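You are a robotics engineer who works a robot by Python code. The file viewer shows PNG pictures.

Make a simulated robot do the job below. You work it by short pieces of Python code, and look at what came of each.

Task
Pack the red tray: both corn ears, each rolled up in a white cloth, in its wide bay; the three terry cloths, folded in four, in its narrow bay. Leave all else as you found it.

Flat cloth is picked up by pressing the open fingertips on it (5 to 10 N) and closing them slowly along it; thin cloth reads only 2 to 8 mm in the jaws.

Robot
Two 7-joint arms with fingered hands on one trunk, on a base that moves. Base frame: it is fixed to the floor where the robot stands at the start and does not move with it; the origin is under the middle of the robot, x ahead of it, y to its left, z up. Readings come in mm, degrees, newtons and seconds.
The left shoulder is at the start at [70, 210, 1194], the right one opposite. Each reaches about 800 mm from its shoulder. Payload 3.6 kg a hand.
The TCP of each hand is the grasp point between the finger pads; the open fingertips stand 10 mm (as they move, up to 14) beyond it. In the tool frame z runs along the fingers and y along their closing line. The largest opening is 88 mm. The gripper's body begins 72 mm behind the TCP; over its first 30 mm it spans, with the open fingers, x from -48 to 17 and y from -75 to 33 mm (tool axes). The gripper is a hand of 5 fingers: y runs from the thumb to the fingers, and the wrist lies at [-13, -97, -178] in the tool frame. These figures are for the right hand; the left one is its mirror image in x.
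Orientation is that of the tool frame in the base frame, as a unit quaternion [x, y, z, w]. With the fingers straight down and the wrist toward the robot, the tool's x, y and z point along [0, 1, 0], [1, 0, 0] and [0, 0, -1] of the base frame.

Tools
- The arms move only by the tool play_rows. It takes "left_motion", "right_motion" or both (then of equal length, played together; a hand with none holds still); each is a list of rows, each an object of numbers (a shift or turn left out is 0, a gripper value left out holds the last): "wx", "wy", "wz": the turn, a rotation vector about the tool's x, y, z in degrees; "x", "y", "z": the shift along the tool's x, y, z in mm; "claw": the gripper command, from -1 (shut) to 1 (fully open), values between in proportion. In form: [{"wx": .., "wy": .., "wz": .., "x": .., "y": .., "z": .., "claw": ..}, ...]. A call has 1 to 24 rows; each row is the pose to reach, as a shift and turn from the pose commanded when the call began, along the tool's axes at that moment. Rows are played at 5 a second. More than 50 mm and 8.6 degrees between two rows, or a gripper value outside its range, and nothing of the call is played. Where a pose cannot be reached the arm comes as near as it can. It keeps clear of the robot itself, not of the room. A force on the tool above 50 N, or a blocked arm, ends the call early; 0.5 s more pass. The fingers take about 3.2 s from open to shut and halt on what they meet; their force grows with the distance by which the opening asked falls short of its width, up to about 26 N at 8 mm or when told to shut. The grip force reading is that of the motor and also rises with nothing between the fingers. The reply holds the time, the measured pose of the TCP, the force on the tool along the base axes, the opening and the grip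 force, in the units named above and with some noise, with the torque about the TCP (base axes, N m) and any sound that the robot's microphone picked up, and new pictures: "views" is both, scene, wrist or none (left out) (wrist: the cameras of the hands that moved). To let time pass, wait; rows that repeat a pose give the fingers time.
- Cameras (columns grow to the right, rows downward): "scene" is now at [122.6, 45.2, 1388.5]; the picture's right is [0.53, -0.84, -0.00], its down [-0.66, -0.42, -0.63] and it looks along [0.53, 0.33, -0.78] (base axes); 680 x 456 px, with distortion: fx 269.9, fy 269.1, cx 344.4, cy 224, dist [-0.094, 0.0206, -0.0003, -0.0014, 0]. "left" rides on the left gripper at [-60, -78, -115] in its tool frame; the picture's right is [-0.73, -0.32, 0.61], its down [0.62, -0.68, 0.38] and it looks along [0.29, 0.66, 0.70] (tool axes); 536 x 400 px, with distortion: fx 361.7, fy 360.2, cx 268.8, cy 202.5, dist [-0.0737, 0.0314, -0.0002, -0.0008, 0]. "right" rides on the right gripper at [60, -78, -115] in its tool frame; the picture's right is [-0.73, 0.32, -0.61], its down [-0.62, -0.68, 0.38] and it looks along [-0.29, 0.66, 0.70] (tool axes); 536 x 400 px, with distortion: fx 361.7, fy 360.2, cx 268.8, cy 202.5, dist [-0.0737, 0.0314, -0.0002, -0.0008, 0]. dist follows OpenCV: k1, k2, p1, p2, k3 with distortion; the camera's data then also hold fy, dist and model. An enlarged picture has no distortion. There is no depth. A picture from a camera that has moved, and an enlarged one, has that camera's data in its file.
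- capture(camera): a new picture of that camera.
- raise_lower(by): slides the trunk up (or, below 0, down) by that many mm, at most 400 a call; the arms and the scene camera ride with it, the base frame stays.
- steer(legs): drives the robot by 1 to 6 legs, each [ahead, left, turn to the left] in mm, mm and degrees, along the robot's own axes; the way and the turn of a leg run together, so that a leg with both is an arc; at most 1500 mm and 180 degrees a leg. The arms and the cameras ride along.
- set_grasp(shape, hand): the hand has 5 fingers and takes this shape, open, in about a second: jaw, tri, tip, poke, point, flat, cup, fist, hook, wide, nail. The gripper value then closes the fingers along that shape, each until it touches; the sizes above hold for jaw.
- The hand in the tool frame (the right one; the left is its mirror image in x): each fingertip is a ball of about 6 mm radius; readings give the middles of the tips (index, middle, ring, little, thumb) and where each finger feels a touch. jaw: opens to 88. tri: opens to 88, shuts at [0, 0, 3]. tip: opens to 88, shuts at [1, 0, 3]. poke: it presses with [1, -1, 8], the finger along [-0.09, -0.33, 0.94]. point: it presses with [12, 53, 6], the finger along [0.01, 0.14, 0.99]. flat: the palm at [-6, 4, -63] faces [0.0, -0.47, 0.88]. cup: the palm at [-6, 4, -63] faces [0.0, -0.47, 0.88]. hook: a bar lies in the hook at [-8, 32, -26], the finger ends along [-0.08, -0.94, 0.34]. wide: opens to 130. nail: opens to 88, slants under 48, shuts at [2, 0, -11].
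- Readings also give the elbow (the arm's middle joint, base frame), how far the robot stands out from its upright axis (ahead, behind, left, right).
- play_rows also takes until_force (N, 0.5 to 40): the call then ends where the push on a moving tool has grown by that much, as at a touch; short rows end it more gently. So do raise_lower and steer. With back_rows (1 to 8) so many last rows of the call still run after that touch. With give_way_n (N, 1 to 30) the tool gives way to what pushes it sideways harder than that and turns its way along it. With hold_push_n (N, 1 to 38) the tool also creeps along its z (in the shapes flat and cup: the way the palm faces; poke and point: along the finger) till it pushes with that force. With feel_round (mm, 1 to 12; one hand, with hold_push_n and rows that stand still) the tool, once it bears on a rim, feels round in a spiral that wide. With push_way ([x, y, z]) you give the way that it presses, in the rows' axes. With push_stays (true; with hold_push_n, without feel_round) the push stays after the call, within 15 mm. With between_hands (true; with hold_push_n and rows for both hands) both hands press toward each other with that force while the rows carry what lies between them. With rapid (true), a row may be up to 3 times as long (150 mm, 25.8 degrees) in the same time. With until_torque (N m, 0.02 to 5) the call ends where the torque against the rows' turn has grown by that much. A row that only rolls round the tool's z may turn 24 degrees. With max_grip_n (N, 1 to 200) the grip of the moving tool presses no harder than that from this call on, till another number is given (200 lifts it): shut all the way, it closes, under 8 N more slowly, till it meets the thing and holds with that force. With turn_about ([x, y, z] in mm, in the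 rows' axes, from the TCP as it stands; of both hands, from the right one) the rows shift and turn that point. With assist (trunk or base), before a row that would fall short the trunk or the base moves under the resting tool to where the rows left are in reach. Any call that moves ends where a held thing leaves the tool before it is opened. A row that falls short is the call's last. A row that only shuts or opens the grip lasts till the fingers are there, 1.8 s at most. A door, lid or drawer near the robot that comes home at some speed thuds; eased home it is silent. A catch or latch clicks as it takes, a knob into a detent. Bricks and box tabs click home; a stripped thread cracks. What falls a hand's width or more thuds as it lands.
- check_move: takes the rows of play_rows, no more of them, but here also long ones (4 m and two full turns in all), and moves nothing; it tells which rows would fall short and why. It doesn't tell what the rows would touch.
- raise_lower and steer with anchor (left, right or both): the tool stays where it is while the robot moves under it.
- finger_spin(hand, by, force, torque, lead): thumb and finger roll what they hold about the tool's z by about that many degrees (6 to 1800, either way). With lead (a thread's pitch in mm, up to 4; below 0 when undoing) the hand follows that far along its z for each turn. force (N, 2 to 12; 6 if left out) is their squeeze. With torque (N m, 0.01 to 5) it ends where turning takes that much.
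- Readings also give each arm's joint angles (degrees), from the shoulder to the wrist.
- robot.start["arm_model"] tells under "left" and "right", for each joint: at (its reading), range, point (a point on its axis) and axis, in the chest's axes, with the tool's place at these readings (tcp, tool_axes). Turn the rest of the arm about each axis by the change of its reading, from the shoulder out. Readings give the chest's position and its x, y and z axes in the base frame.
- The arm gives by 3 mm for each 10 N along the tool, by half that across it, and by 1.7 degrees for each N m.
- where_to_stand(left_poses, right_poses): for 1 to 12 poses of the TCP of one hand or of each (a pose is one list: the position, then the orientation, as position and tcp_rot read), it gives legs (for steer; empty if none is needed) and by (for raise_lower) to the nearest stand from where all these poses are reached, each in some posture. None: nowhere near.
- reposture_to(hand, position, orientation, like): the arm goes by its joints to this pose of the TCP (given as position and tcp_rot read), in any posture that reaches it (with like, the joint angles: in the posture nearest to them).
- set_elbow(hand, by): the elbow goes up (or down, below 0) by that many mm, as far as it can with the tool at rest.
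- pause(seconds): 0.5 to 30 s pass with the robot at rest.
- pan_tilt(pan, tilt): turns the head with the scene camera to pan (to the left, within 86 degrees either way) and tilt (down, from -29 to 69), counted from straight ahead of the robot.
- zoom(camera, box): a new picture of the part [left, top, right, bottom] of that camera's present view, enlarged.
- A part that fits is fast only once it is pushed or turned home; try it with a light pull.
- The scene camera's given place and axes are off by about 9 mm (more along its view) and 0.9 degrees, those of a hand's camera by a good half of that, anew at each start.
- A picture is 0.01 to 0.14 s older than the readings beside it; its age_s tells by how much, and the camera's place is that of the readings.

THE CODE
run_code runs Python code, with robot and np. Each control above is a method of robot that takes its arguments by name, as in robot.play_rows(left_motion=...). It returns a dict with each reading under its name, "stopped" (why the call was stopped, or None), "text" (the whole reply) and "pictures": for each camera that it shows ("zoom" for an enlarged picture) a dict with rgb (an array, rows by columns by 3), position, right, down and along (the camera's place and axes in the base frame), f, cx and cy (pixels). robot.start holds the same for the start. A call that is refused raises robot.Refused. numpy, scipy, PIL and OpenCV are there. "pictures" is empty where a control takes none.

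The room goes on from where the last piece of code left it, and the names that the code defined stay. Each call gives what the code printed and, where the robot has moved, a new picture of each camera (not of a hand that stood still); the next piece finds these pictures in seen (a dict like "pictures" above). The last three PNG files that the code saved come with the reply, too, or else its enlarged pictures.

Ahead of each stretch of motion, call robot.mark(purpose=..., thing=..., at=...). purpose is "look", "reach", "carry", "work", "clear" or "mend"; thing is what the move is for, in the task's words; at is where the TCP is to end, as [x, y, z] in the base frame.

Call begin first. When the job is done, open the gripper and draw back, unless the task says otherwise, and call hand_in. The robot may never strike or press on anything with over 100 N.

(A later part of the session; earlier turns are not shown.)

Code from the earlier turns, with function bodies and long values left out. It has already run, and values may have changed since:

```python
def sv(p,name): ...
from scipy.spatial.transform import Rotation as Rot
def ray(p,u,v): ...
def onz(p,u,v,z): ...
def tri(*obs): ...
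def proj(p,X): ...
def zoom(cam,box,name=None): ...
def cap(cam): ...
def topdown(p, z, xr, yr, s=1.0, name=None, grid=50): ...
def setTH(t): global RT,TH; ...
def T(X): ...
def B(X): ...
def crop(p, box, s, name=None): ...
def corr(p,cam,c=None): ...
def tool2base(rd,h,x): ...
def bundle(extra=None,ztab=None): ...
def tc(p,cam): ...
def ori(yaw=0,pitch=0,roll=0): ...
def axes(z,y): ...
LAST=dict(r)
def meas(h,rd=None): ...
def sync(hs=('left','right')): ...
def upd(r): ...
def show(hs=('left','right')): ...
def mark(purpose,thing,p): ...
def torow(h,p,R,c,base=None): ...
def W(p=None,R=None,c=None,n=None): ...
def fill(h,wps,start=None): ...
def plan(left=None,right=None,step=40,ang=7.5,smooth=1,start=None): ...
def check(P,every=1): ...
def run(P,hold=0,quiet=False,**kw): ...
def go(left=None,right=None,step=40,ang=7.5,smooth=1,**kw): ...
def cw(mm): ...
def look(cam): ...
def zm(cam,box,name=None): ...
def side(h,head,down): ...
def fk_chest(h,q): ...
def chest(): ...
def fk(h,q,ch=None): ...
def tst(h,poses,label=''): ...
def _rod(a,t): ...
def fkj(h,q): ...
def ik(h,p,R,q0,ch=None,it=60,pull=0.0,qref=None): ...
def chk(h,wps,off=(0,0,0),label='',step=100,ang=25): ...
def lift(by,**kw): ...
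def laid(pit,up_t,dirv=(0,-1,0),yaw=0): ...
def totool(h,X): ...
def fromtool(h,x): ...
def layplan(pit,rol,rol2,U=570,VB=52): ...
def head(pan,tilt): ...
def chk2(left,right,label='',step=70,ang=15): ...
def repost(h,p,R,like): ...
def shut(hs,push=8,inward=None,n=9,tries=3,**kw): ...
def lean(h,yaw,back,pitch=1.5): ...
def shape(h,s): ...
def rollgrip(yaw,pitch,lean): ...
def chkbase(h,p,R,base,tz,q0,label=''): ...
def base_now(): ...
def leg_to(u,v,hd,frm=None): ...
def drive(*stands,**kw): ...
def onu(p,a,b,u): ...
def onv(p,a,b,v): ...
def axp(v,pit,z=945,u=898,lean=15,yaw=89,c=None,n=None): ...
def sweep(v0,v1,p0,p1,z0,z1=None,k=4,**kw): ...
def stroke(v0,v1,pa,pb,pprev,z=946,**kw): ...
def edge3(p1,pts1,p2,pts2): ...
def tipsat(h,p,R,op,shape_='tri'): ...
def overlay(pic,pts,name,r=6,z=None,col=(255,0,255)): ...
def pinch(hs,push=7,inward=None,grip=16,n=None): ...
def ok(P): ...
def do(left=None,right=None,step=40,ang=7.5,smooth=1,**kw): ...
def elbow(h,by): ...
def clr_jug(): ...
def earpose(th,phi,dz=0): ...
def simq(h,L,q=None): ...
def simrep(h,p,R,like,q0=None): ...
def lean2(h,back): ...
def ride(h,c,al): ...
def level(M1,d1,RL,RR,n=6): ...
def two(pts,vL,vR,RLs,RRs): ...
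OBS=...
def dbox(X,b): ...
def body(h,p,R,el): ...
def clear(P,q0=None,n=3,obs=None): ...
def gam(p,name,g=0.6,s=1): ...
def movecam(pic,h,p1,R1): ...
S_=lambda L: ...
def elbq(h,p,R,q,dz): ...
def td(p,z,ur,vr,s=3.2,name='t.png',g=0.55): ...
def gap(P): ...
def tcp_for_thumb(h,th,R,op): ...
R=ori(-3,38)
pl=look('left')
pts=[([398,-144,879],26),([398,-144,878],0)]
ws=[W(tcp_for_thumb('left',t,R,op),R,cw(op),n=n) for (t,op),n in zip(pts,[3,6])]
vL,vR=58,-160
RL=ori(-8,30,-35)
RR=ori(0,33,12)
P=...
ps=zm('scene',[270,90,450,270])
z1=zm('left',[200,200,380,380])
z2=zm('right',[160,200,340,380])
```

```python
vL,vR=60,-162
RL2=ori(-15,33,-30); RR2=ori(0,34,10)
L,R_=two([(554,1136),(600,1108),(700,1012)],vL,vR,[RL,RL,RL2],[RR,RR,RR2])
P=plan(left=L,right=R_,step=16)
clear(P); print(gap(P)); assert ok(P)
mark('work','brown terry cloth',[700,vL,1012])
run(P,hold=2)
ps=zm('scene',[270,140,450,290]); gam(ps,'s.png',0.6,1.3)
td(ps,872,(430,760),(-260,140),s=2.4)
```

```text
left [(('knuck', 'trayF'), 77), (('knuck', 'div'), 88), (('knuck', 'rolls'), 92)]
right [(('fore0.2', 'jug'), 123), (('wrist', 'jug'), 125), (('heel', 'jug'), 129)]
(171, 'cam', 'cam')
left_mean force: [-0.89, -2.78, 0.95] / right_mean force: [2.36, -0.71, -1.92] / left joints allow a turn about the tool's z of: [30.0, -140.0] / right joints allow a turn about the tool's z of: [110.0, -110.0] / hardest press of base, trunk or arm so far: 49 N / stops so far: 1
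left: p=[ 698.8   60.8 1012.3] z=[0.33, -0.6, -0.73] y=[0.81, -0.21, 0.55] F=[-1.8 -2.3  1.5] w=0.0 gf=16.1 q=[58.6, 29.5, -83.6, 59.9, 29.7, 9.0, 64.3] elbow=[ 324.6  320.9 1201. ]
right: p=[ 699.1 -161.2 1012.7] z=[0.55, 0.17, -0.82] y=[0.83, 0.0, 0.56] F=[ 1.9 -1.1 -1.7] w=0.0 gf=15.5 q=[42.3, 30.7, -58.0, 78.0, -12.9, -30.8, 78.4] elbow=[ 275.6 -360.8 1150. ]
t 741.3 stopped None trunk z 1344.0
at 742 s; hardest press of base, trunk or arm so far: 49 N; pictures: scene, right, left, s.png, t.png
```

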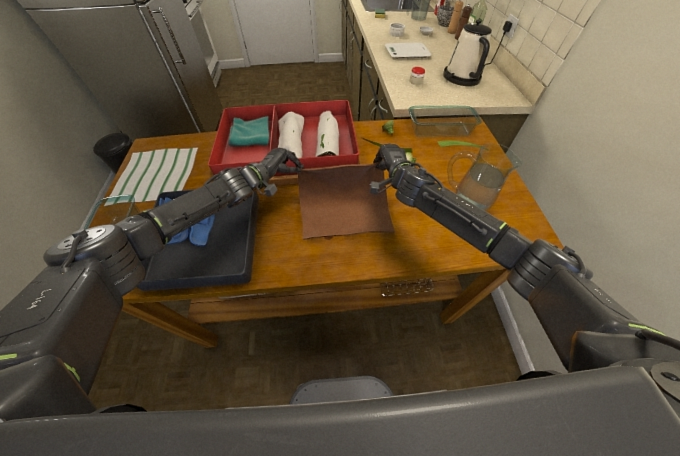

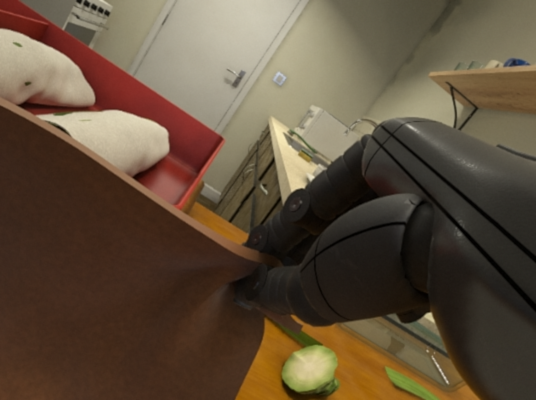

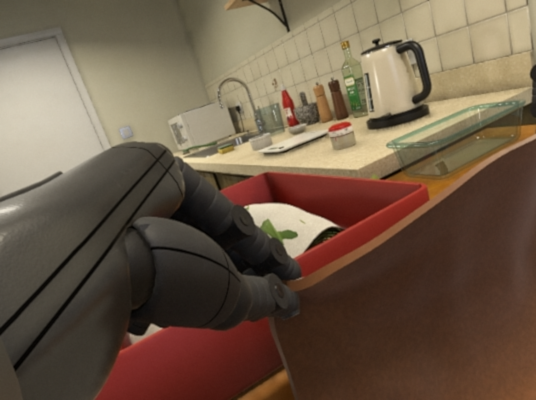

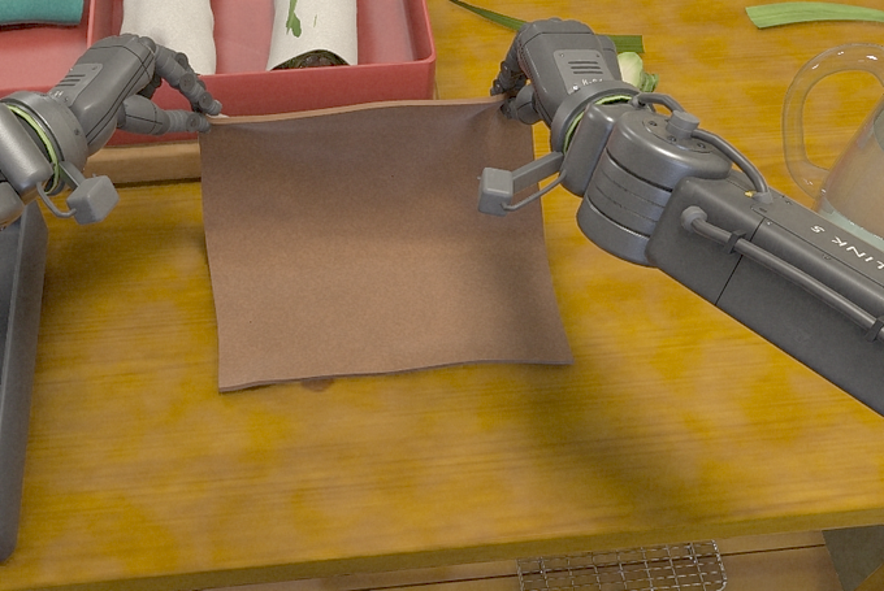

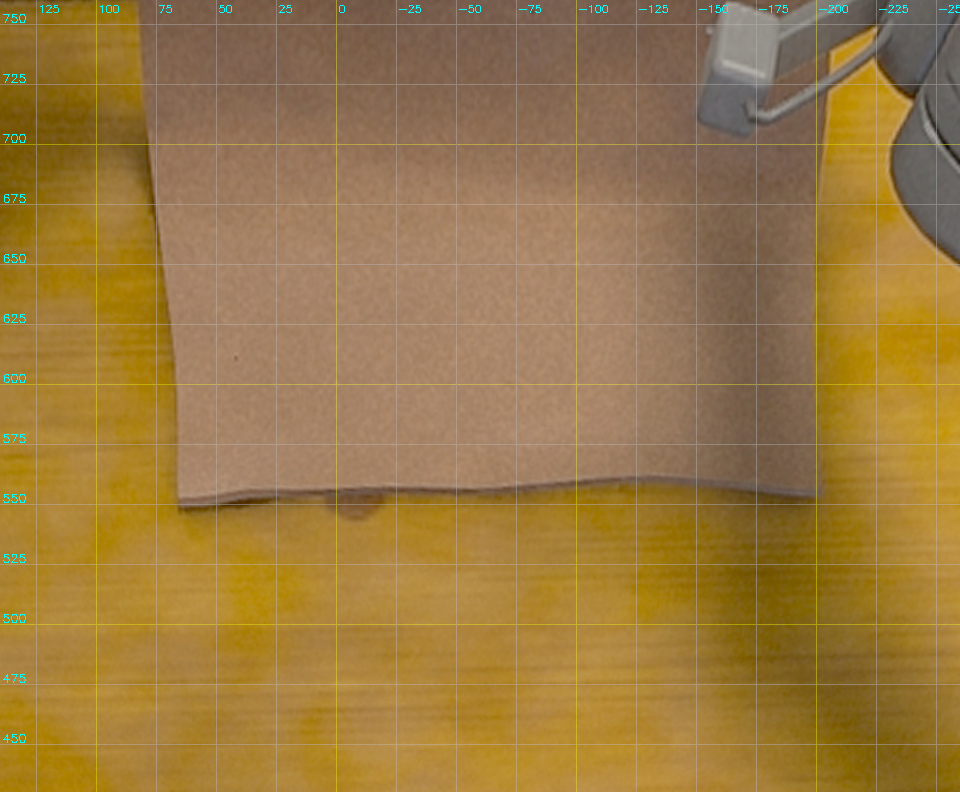

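```python
RL3=ori(-22,33,-22); RR3=ori(0,34,8)
L=[W([690,vL,995],RL2),W([642,vL,953],RL2),W([596,vL,912],RL3),W([570,vL,897],RL3)]
R_=[W([692,vR,995],RR2),W([646,vR,953],RR2),W([602,vR,912],RR3),W([577,vR,897],RR3)]
P=plan(left=L,right=R_,step=14)
clear(P); print(gap(P)); assert ok(P)
for h in P: print(h,simq(h,P[h])[-1][0].round(0))
mark('work','brown terry cloth',[570,vL,897])
run(P,hold=2)
ps=zm('scene',[270,170,420,270]); gam(ps,'s.png',0.6,1.3)
td(ps,878,(480,760),(-260,140),s=2.4)
```

```text
left [(('wrist', 'bin'), 3), (('heel', 'bin'), 14), (('fore0.2', 'bin'), 30)]
right [(('palm', 'table'), 48), (('heel', 'table'), 56), (('knuck', 'table'), 58)]
(168, 'cam', 'cam')
left [ 28.  33. -61.  74.  21.   6.  41.]
right [ 16.  30. -48.  86. -45. -31.  94.]
left_mean force: [-0.34, -2.55, 1.4] / right_mean force: [2.16, -0.79, -1.38] / left joints allow a turn about the tool's z of: [280.0, -60.0] / right joints allow a turn about the tool's z of: [100.0, -310.0] / hardest press of base, trunk or arm so far: 49 N / stops so far: 1
left: p=[569.1  60.6 897.2] z=[0.33, -0.54, -0.78] y=[0.78, -0.31, 0.54] F=[-1.  -2.4  1.3] w=0.0 gf=16.3 q=[27.4, 32.7, -60.3, 74.6, 21.0, 5.8, 41.0] elbow=[ 221.   340.3 1110. ]
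right: p=[ 576.6 -161.2  897.2] z=[0.55, 0.14, -0.82] y=[0.83, 0.0, 0.56] F=[ 2.  -0.9 -0.9] w=0.0 gf=16.8 q=[16.5, 30.7, -50.2, 85.8, -44.8, -31.6, 94.7] elbow=[ 173.7 -361.6 1087. ]
t 744.9 stopped None trunk z 1345.1
at 745 s; hardest press of base, trunk or arm so far: 49 N; pictures: scene, right, left, s.png, t.png
```

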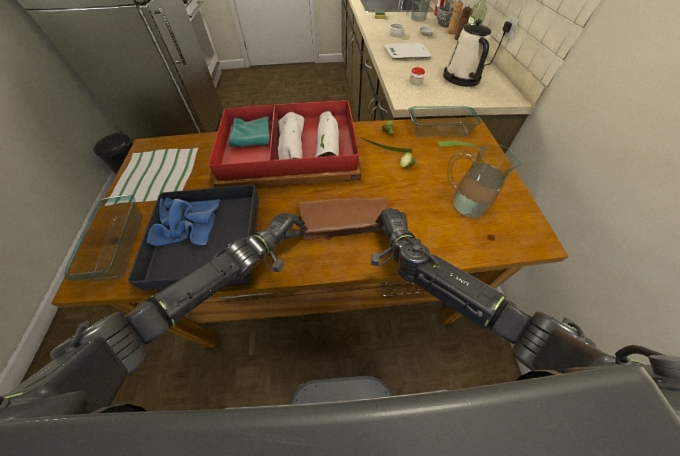

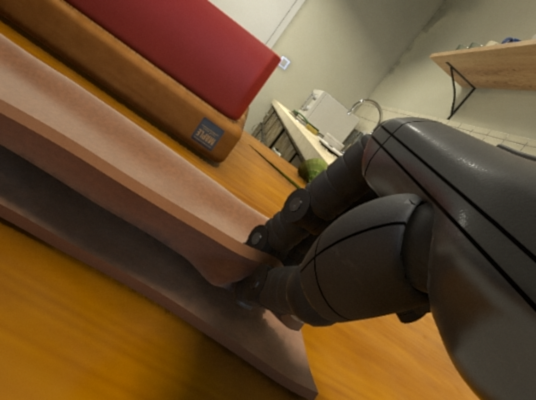

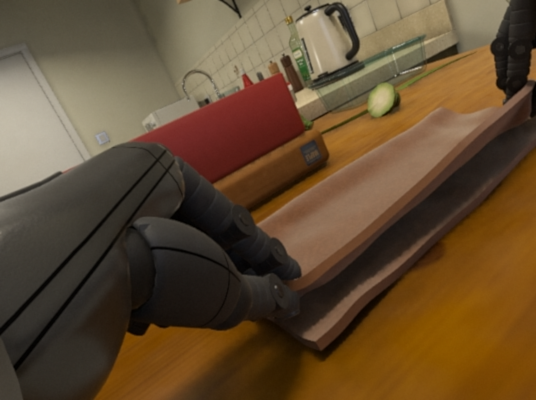

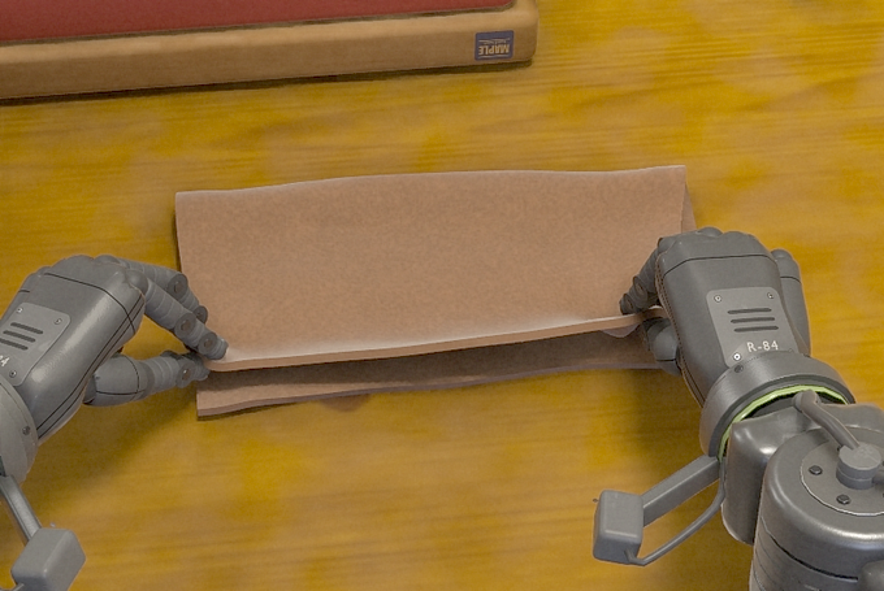

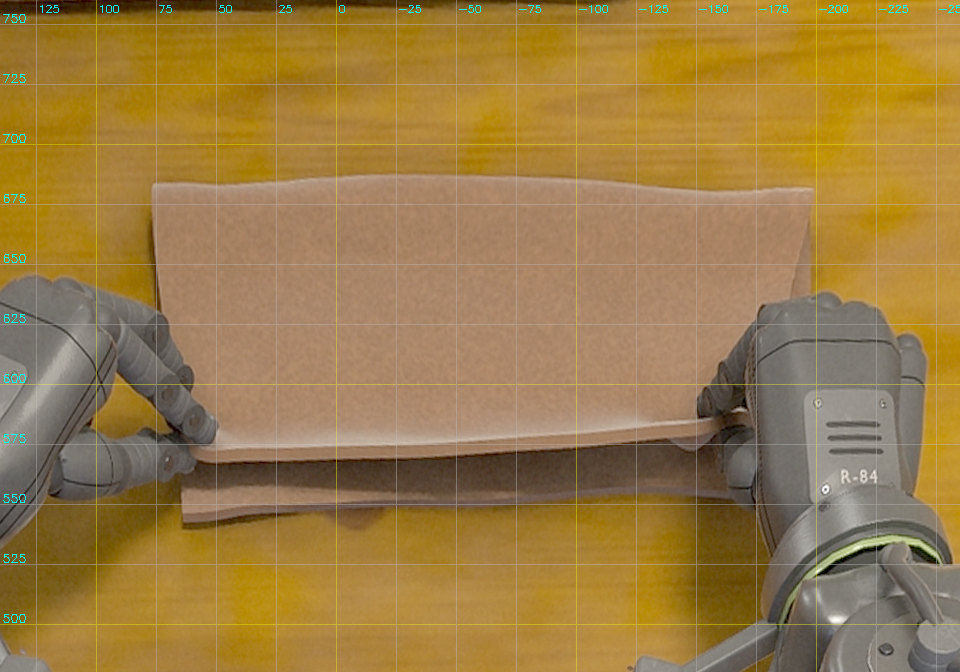

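```python
def minclear(P,obs=None):
    m=1e9
    for h,L in P.items():
        for (p,R,c),(q,e,el) in zip(L,simq(h,L)):
            for nm,X,rad in body(h,p,R,el):
                for on,b in (obs or OBS).items(): m=min(m,dbox(X,b)-rad)
    return m
def safe(P,m=8,g=15):
    clear(P); a=minclear(P); b=gap(P); print('gap',b)
    assert a>=m,'too close'; assert b[0]>=g,'arms close'; assert ok(P),'reach'
L=[W([569,60,900],RL3,cw(22),n=5),W([552,70,906],ori(-28,30,-16),cw(26),n=3),W([540,78,935],ori(-36,24,-10),cw(34),n=3)]
R_=[W([575,-163,899],RR3,cw(24),n=5),W([550,-174,901],RR3,cw(28),n=3),W([528,-186,925],ori(0,30,8),cw(30),n=3)]
P=plan(left=L,right=R_,step=14)
safe(P,m=2)
mark('clear','brown terry cloth',[540,78,935])
run(P,hold=1)
ps=zm('scene',[270,170,420,270]); gam(ps,'s.png',0.6,1.3)
td(ps,878,(480,760),(-260,140),s=2.4)
```

```text
left [(('wrist', 'bin'), 4), (('heel', 'bin'), 15), (('fore0.2', 'bin'), 31)]
right [(('palm', 'table'), 48), (('heel', 'table'), 56), (('knuck', 'table'), 58)]
gap (168, 'cam', 'cam')
left joints allow a turn about the tool's z of: [290.0, -90.0] / right joints allow a turn about the tool's z of: [90.0, -310.0] / hardest press of base, trunk or arm so far: 49 N / stops so far: 1
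left: p=[539.   78.9 934.9] z=[0.22, -0.38, -0.9] y=[0.74, -0.54, 0.41] F=[-1.3 -1.6  0.3] w=34.9 gf=0.0 q=[41.5, 45.7, -77.3, 92.3, 25.6, -8.5, 41.6] elbow=[ 243.5  395.3 1174. ]
right: p=[ 527.9 -185.3  925.4] z=[0.5, 0.14, -0.86] y=[0.87, -0.0, 0.5] F=[ 1.9 -1.5 -0.9] w=30.1 gf=0.1 q=[12.0, 41.7, -50.5, 102.6, -32.7, -38.6, 88.0] elbow=[ 146.2 -412.1 1110. ]
t 748.8 stopped None trunk z 1345.0
at 749 s; hardest press of base, trunk or arm so far: 49 N; pictures: scene, right, left, s.png, t.png
```

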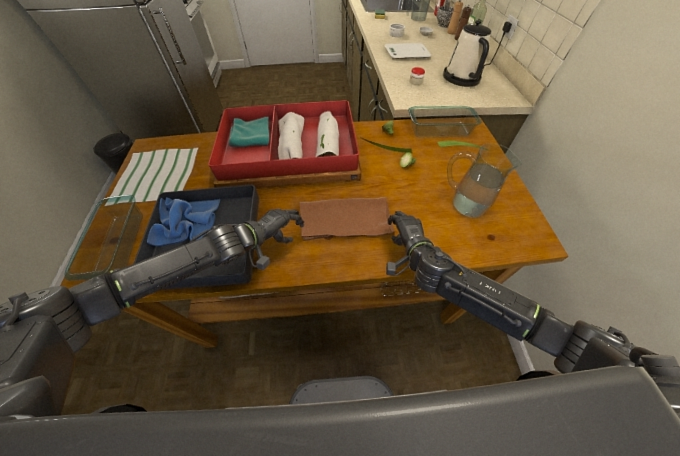

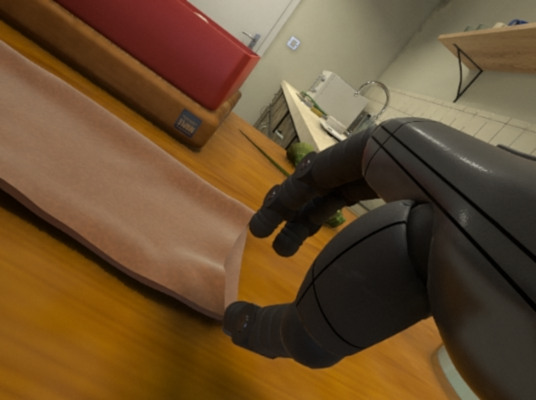

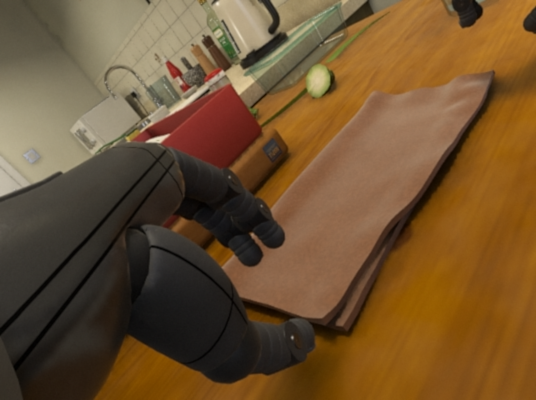

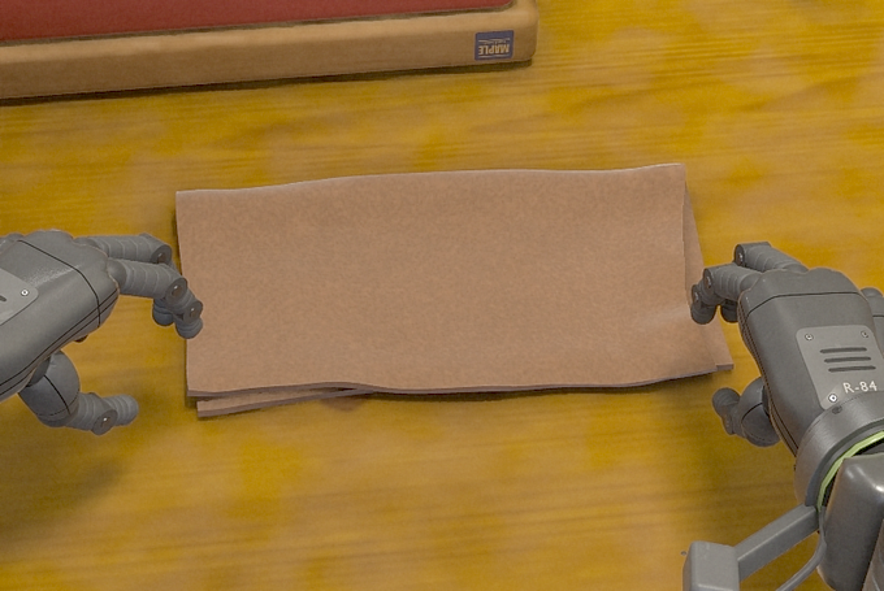

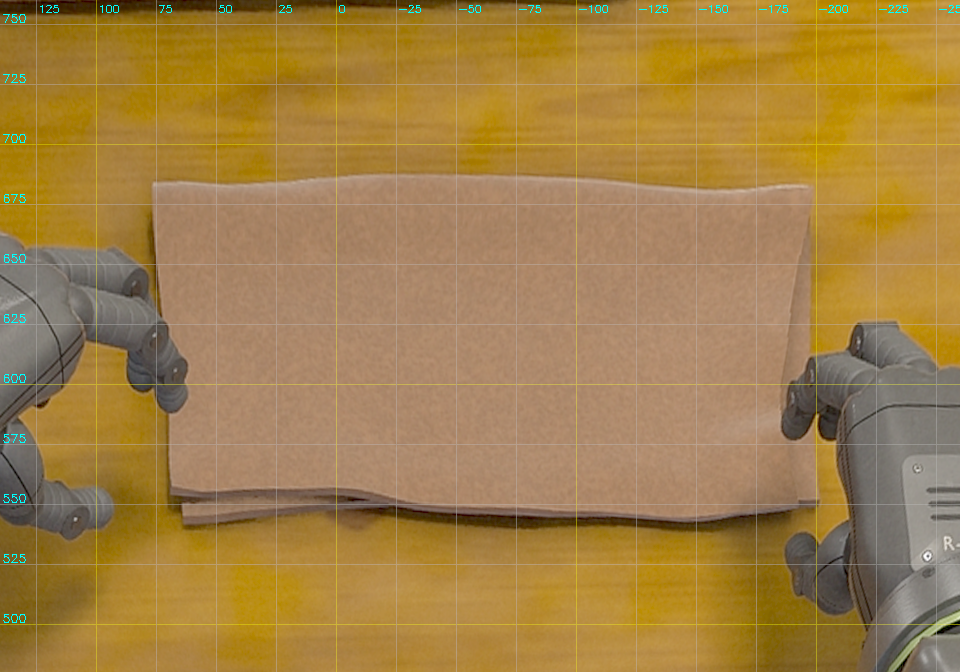

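```python
Rp=ori(-92,1.5)
pp=np.array([617,29,885.])
L=[W([575,62,955],ori(-62,12,-4),cw(46)),W([612,34,925],ori(-88,3),cw(52)),W(pp+[0,0,14],Rp,cw(52))]
R_=[W([500,-190,1000],ori(3,28,6)),W([470,-191,1065],ori(5,25,3)),W([467,-191,1075],ori(5,25,3))]
P=plan(left=L,right=R_,step=25)
safe(P,m=8)
for h in P: print(h,simq(h,P[h])[-1][0].round(0))
mark('reach','brown terry cloth',pp)
run(P,hold=2)
pl=look('left'); gam(pl,'l.png',0.6,1.4)
td(pl,877,(530,700),(-70,110),s=4)
tp=tipsat('left',*meas('left'),LAST['left_grip_width']); print(tp)
```

```text
left [(('heel', 'bin'), 70), (('knuck', 'table'), 72), (('palm', 'bin'), 73)]
right [(('palm', 'table'), 100), (('knuck', 'table'), 107), (('heel', 'table'), 113)]
gap (221, 'cam', 'cam')
CHECK 9 ['left hand would fall short: row 9 (row 9: joint 3 at its end (1 is at the shoulder); short by 14.0 mm and 3.0 degrees; the last pose is in reach with the trunk moved by -50.0 mm; with assist the robot looks for a place from which the rows are in reach)']
Traceback (most recent call last):
  File "code288", line 6, in <module>
    safe(P,m=8)
    ~~~~^^^^^^^
  File "code287", line 10, in safe
    assert a>=m,'too close'; assert b[0]>=g,'arms close'; assert ok(P),'reach'
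                                                                 ~~^^^
AssertionError: reach
at 749 s; hardest press of base, trunk or arm so far: 49 N; pictures: scene
```

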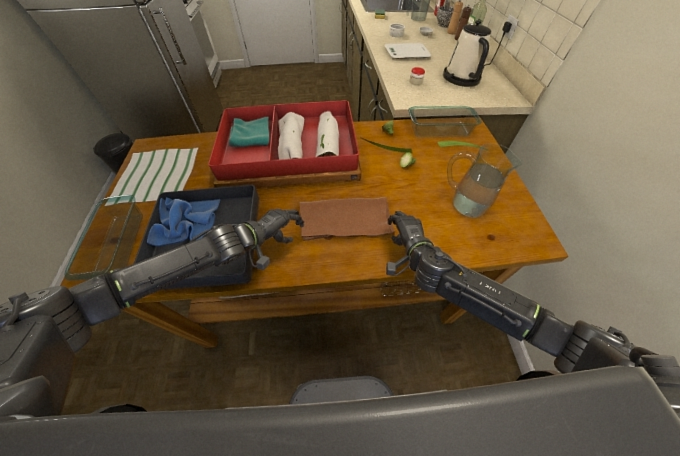

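```python
b0=base_now(); dd=np.array([105,0,0.])
L=[W([520,58,948],ori(-62,12,-4),cw(46)),W(pp-dd+[0,0,45],Rp,cw(52))]
R_=[W([490,-190,1000],ori(3,28,6)),W([462,-191,1075],ori(5,25,3))]
P=plan(left=L,right=R_,step=25)
safe(P,m=8)
for h in P: print(h,simq(h,P[h])[-1][0].round(0))
mark('reach','brown terry cloth',pp)
run(P,quiet=True)
drive((b0[0]+105,b0[1],0)); show()
pl=look('left'); gam(pl,'l.png',0.6,1.4)
td(pl,877,(530,700),(-70,110),s=4)
tp=tipsat('left',*meas('left'),LAST['left_grip_width']); print(tp)
```

```text
left [(('heel', 'bin'), 69), (('palm', 'bin'), 73), (('wrist', 'bin'), 91)]
right [(('palm', 'table'), 101), (('knuck', 'table'), 108), (('heel', 'table'), 114)]
gap (219, 'cam', 'cam')
left [  92.   14. -147.   75.   10.   26.   70.]
right [ 20.  60. -50. 138.  -4. -63.  72.]
left joints allow a turn about the tool's z of: [60.0, -200.0] / right joints allow a turn about the tool's z of: [20.0, -50.0] / hardest press of base, trunk or arm so far: 49 N / stops so far: 1
base [115.5 -11.8   0.2] None
['hardest press of base, trunk or arm so far: 49 N', 'stops so far: 1']
left: p=[612.5  33.7 930.6] z=[0.0, -0.02, -1.0] y=[-0.03, -1.0, 0.02] F=[ 0.1 -0.4 -0.3] w=49.7 gf=0.1 q=[92.4, 14.3, -146.8, 76.5, 9.0, 25.2, 69.9] elbow=[ 484.5  257.9 1333. ]
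right: p=[ 563.8 -186.5 1075.8] z=[0.42, 0.09, -0.9] y=[0.9, 0.08, 0.42] F=[ 1.4 -1.3 -1.2] w=30.2 gf=0.1 q=[20.6, 60.7, -51.0, 139.0, -3.9, -64.0, 72.3] elbow=[ 260.5 -479.  1192. ]
t 753.2 stopped None trunk z 1344.0
[[605.3   2.8 928. ]
 [619.7   2.4 928.1]
 [613.3  64.7 926.8]]
at 753 s; hardest press of base, trunk or arm so far: 49 N; pictures: scene, right, left, l.png, t.png
```

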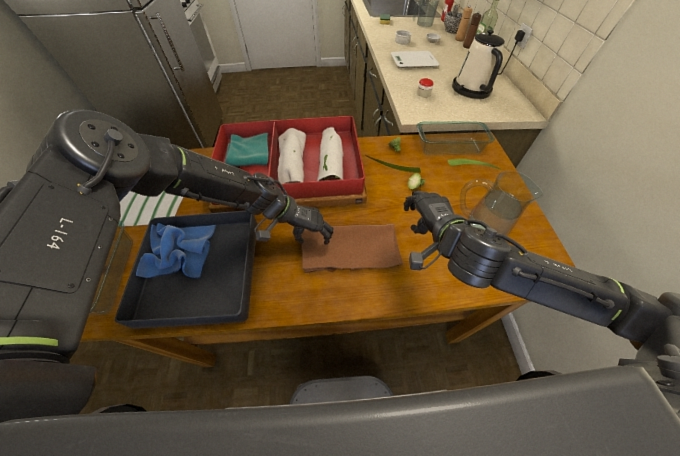

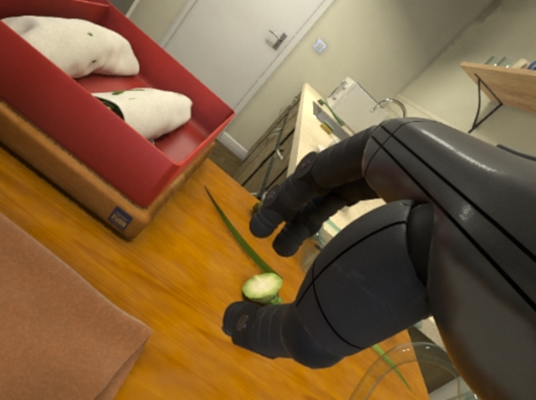

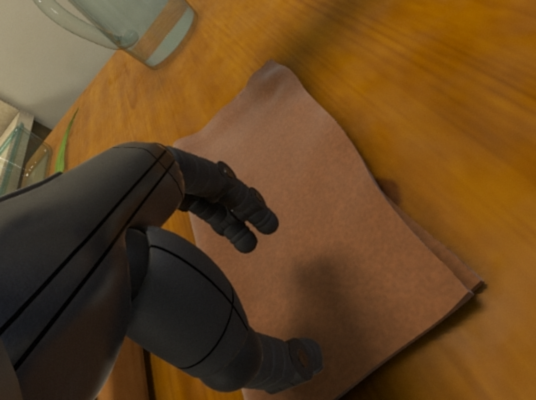

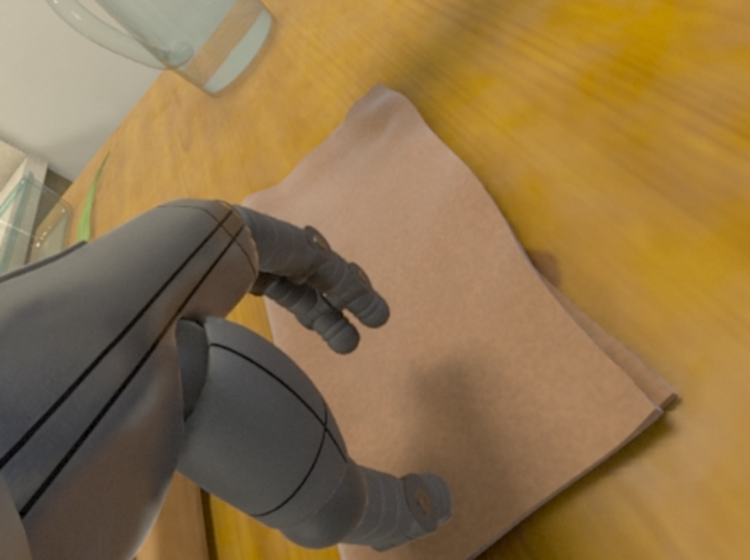

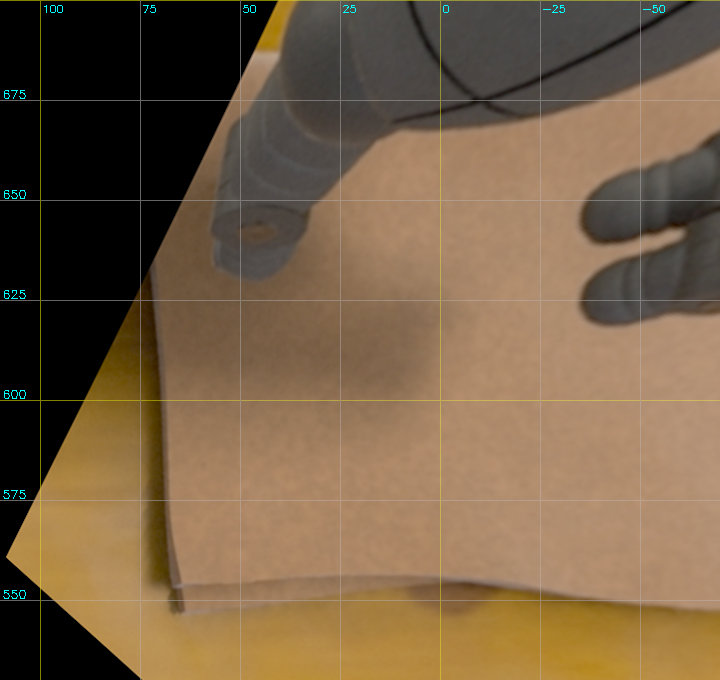

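```python
pp=np.array([617,29.5,889.])
P=plan(left=[W(pp+[0,0,12],Rp),W(pp,Rp,n=2)],step=15)
safe(P,m=8); print(simq('left',P['left'])[-1][0].round(0))
P2=plan(left=[W(pp+[0,0,-8],Rp)]); assert ok(P2)
mark('reach','brown terry cloth',pp)
run(P,quiet=True)
pinch(('left',),push=8,grip=18)
print([l for l in LAST['text'].split('\n') if 'fingertips' in l])
pl=look('left'); gam(pl,'l.png',0.6,1.6)
ps=zm('scene',[280,205,420,295]); gam(ps,'s.png',0.6,1.3)
```

```text
left [(('knuck', 'table'), 62), (('palm', 'table'), 70), (('cam', 'bin'), 90)]
gap (254, 'palm', 'palm')
[  84.   11. -146.   66.    9.   28.   68.]
left joints allow a turn about the tool's z of: [50.0, -190.0] / hardest press of base, trunk or arm so far: 49 N / stops so far: 1
left resync 4.2 0.4
left_mean force: [-0.15, -1.11, 4.43] / right_mean force: [1.95, -0.98, -0.9] / left joints allow a turn about the tool's z of: [50.0, -190.0] / hardest press of base, trunk or arm so far: 49 N / stops so far: 1
touch [('left', np.float64(885.0), 7.8)]
shut: None [('left', 0.0, 18.4)]
left: p=[619.3  30.2 885. ] z=[0.0, -0.02, -1.0] y=[-0.03, -1.0, 0.02] F=[ 0.8 -0.8  7.6] w=0.0 gf=18.4 q=[82.3, 13.1, -141.5, 65.1, 0.2, 28.2, 73.1] elbow=[ 480.2  249.8 1281. ]
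t 761.5 stopped None trunk z 1344.1
['left_fingertips: [[-7.8, -0.4, 3.4], [6.6, -0.4, 4.3], [21.5, -4.2, -55.2], [30.7, -3.9, -58.3], [-1.8, -16.7, 3.1]]', 'right_fingertips: [[7.5, 21.3, 2.8], [-7.3, 19.1, 2.4], [-20.6, -5.9, -47.2], [-31.2, -6.6, -52.5], [-0.1, -22.5, 1.4]]']
at 762 s; hardest press of base, trunk or arm so far: 49 N; pictures: scene, left, l.png, s.png
```

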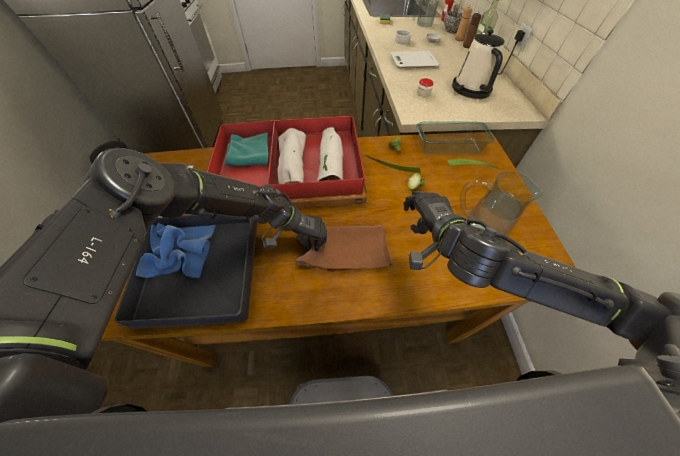

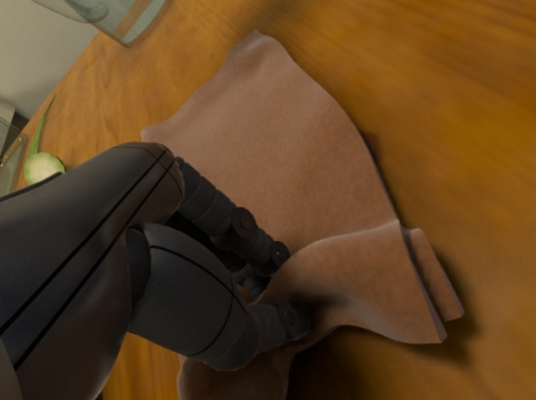

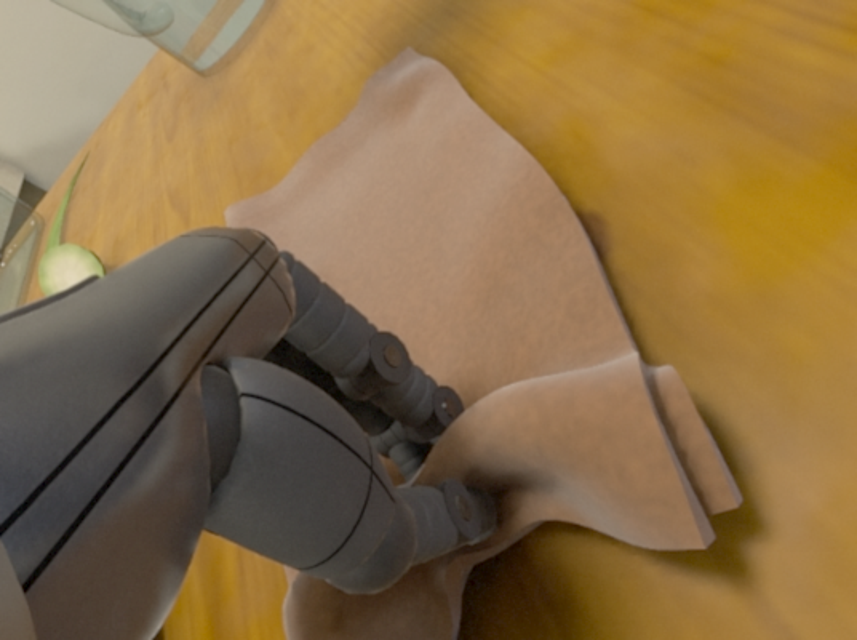

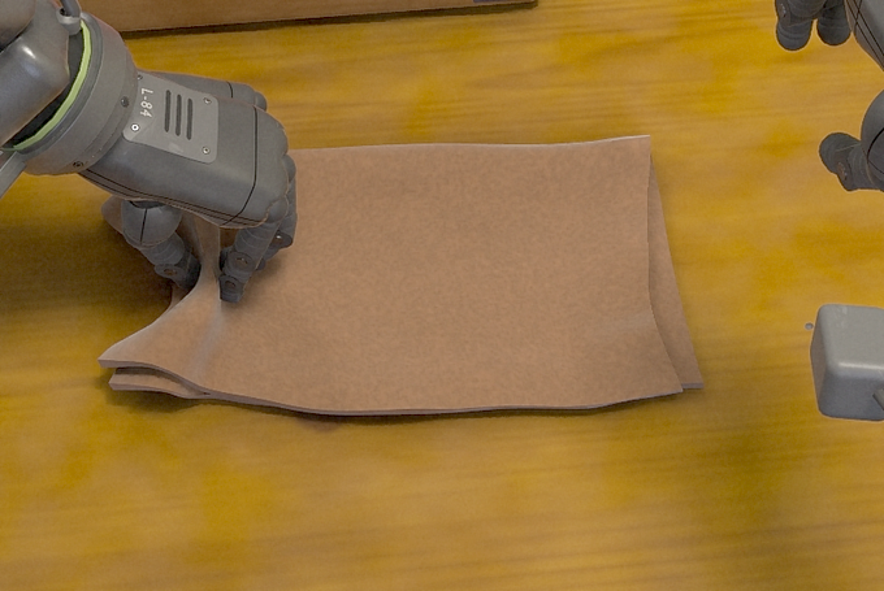

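```python
L=[W([619,28,915],Rp,n=3),W([619,0,1000],ori(-85,6)),W([622,-15,1090],ori(-70,14)),W([630,20,1160],ori(-45,20))]
P=plan(left=L,step=25)
safe(P,m=8); print([s[0].round(0) for s in simq('left',P['left'])][::3])
mark('carry','brown terry cloth',[858,255,950])
run(P,hold=2)
print([l for l in LAST['text'].split('\n') if 'fingertips' in l])
pl=look('left'); gam(pl,'l.png',0.6,1.4)
ps=zm('scene',[250,110,400,290]); gam(ps,'s.png',0.6,1.5)
pr=look('right'); gam(pr,'r.png',0.6,1.4)
```

```text
left [(('knuck', 'table'), 67), (('palm', 'table'), 76), (('cam', 'bin'), 95)]
gap (182, 'cam', 'cam')
[array([  84.,   13., -142.,   67.,    0.,   28.,   74.]), array([  91.,   15., -142.,   75.,    1.,   25.,   77.]), array([ 100.,   19., -140.,   87.,    5.,   19.,   82.]), array([ 108.,   25., -137.,  100.,   10.,    6.,   87.]), array([ 115.,   34., -134.,  114.,   16.,  -14.,   93.])]
left_mean force: [-0.28, -1.41, 0.42] / right_mean force: [2.02, -0.81, -1.43] / left joints allow a turn about the tool's z of: [360.0, -170.0] / hardest press of base, trunk or arm so far: 49 N / stops so far: 1
left: p=[ 629.4   21.8 1156.6] z=[0.24, -0.24, -0.94] y=[0.67, -0.67, 0.34] F=[-0.9 -1.6  0.1] w=0.0 gf=17.8 q=[117.4, 36.7, -133.4, 118.9, 17.1, -22.0, 95.9] elbow=[ 421.8  364.5 1445. ]
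t 765.0 stopped None trunk z 1343.8
['left_fingertips: [[-7.8, -0.4, 3.4], [6.2, 1.2, 5.1], [21.5, -4.2, -55.2], [30.7, -3.9, -58.3], [3.2, -15.7, 2.8]]', 'right_fingertips: [[7.5, 21.3, 2.8], [-7.3, 19.1, 2.4], [-20.6, -5.9, -47.2], [-31.2, -6.6, -52.5], [-0.1, -22.5, 1.4]]']
at 767 s; hardest press of base, trunk or arm so far: 49 N; pictures: scene, left, l.png, s.png, r.png
```

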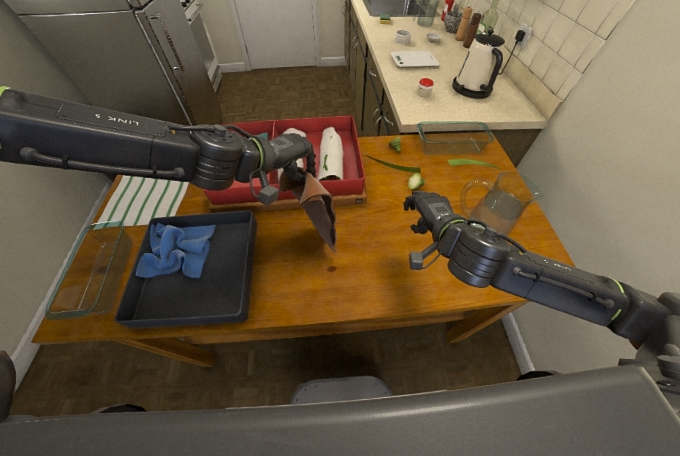

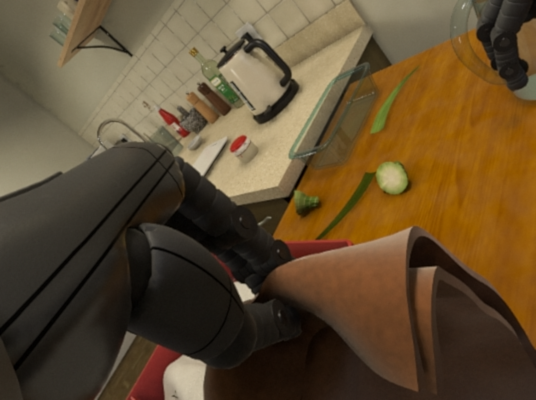

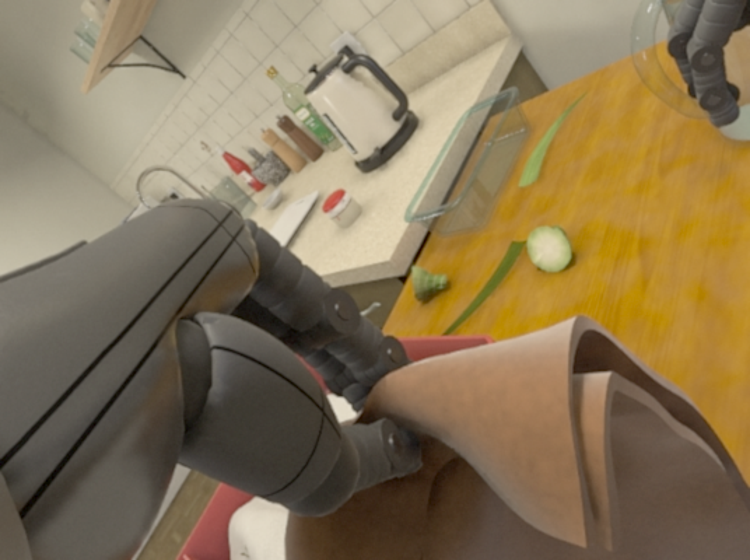

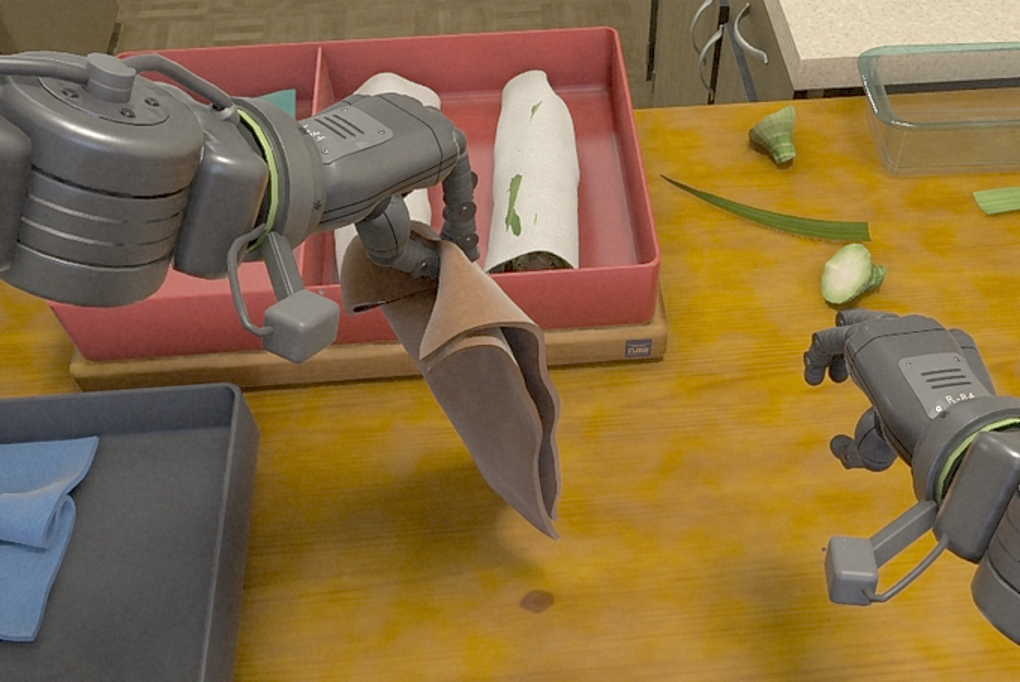

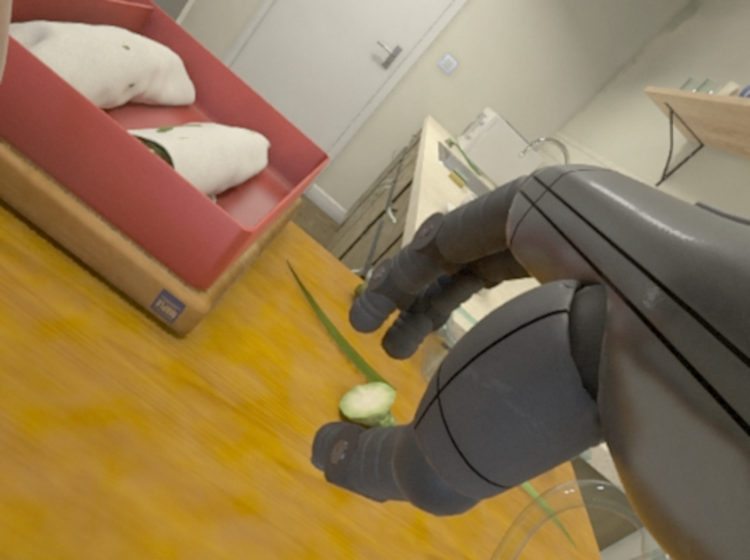

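```python
def to_pre(p,stand,b=None):
    b=base_now() if b is None else b
    d=Rot.from_euler('z',b[2]-stand[2],degrees=True).apply(np.array(p,float)-[stand[0],stand[1],0])
    return d+[b[0],b[1],0], b[2]-stand[2]
stand=(230,45,-16)
ppre,dy=to_pre([920,252,1215],stand); print(ppre,dy)
P=plan(left=[W([670,200,1205],ori(-15,18)),W(ppre,ori(dy,15))],step=35)
S=simq('left',P['left']); print([s[0].round(0) for s in S][::3],S[-1][0].round(0),max(s[1] for s in S)); safe(P)
q=S[-1][0]
ch=(np.array([stand[0],stand[1],1344.]),Rot.from_euler('z',stand[2],degrees=True).as_matrix())
for p,pit in [([920,252,1215],15),([925,252,1150],15),([880,252,1100],15),([830,252,1050],12),([795,252,1005],10),([830,252,985],5),([865,252,950],0),([900,252,960],0)]:
    q,e,pts=ik('left',p,ori(0,pit),q,ch=ch); print(p,q.round(0),round(e,1),pts[3].round())
```

```text
[ 720.4  379.5 1215. ] 16.2
[array([ 121.,   40., -136.,  120.,   20.,  -24.,   96.]), array([ 133.,   47., -147.,  121.,   29.,  -27.,   94.]), array([ 136.,   57., -147.,  116.,   45.,  -34.,   80.]), array([ 136.,   60., -147.,  105.,   53.,  -41.,   76.])] [ 135.   60. -147.  100.   55.  -42.   75.] 0.018241071150565114
left [(('knuck', 'trayF'), 258), (('knuck', 'rolls'), 266), (('knuck', 'div'), 270)]
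gap (205, 'cam', 'cam')
[920, 252, 1215] [ 135.   59. -147.  100.   55.  -42.   75.] 0.0 [ 558.  434. 1448.]
[925, 252, 1150] [ 124.   58. -146.   98.   43.  -38.   87.] 0.0 [ 576.  426. 1423.]
[880, 252, 1100] [ 119.   64. -145.  108.   28.  -43.   97.] 0.0 [ 566.  446. 1396.]
[830, 252, 1050] [ 113.   67. -146.  114.   20.  -47.  104.] 0.0 [ 558.  456. 1375.]
[795, 252, 1005] [ 105.   67. -146.  116.   12.  -49.  111.] 0.0 [ 561.  456. 1356.]
[830, 252, 985] [ 104.   59. -146.  104.   22.  -40.  109.] 0.0 [ 589.  426. 1361.]
[865, 252, 950] [  98.   50. -147.   89.   34.  -29.  104.] 0.0 [ 619.  385. 1349.]
[900, 252, 960] [  97.   46. -147.   80.   45.  -24.   95.] 0.0 [ 629.  366. 1350.]
at 768 s; hardest press of base, trunk or arm so far: 49 N; pictures: scene
```

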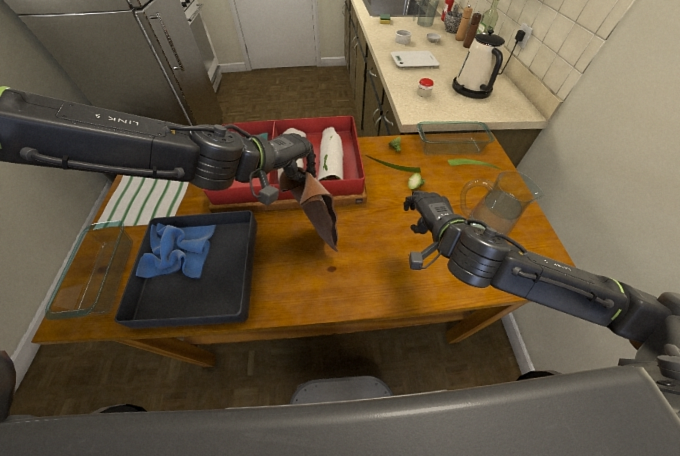

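```python
mark('carry','brown terry cloth',[865,252,950])
run(P,quiet=True)
drive(stand); show()
r=robot.pause(seconds=1.0); upd(r)
pl=look('left'); gam(pl,'l.png',0.6,1.4)
sc=look('scene'); print(proj(sc,[[780,350,977],[780,160,977],[1080,350,977],[1080,160,977],[920,252,1215]]).round())
ps=zm('scene',[130,95,270,275]); gam(ps,'s.png',0.6,1.6)
```

```text
left joints allow a turn about the tool's z of: [110.0, -80.0] / hardest press of base, trunk or arm so far: 49 N / stops so far: 1
base [227.4  43.  -16.2] None
['hardest press of base, trunk or arm so far: 49 N', 'stops so far: 1']
left: p=[ 917.6  249.9 1210.6] z=[0.26, -0.0, -0.97] y=[0.97, -0.0, 0.26] F=[-0.  -1.2  0. ] w=0.0 gf=17.7 q=[116.8, 67.6, -121.2, 100.6, 52.4, -51.1, 65.7] elbow=[ 554.7  451.2 1393. ]
right: p=[ 609.4 -249.6 1076. ] z=[0.42, -0.03, -0.9] y=[0.89, -0.17, 0.42] F=[ 2.  -1.3 -2.2] w=30.2 gf=0.1 q=[20.8, 60.6, -50.9, 139.0, -3.7, -64.0, 72.2] elbow=[ 236.3 -446.4 1191. ]
t 773.5 stopped None trunk z 1343.5
[[145. 257.]
 [223. 235.]
 [151. 174.]
 [213. 158.]
 [130. 131.]]
at 776 s; hardest press of base, trunk or arm so far: 49 N; pictures: scene, right, left, l.png, s.png
```

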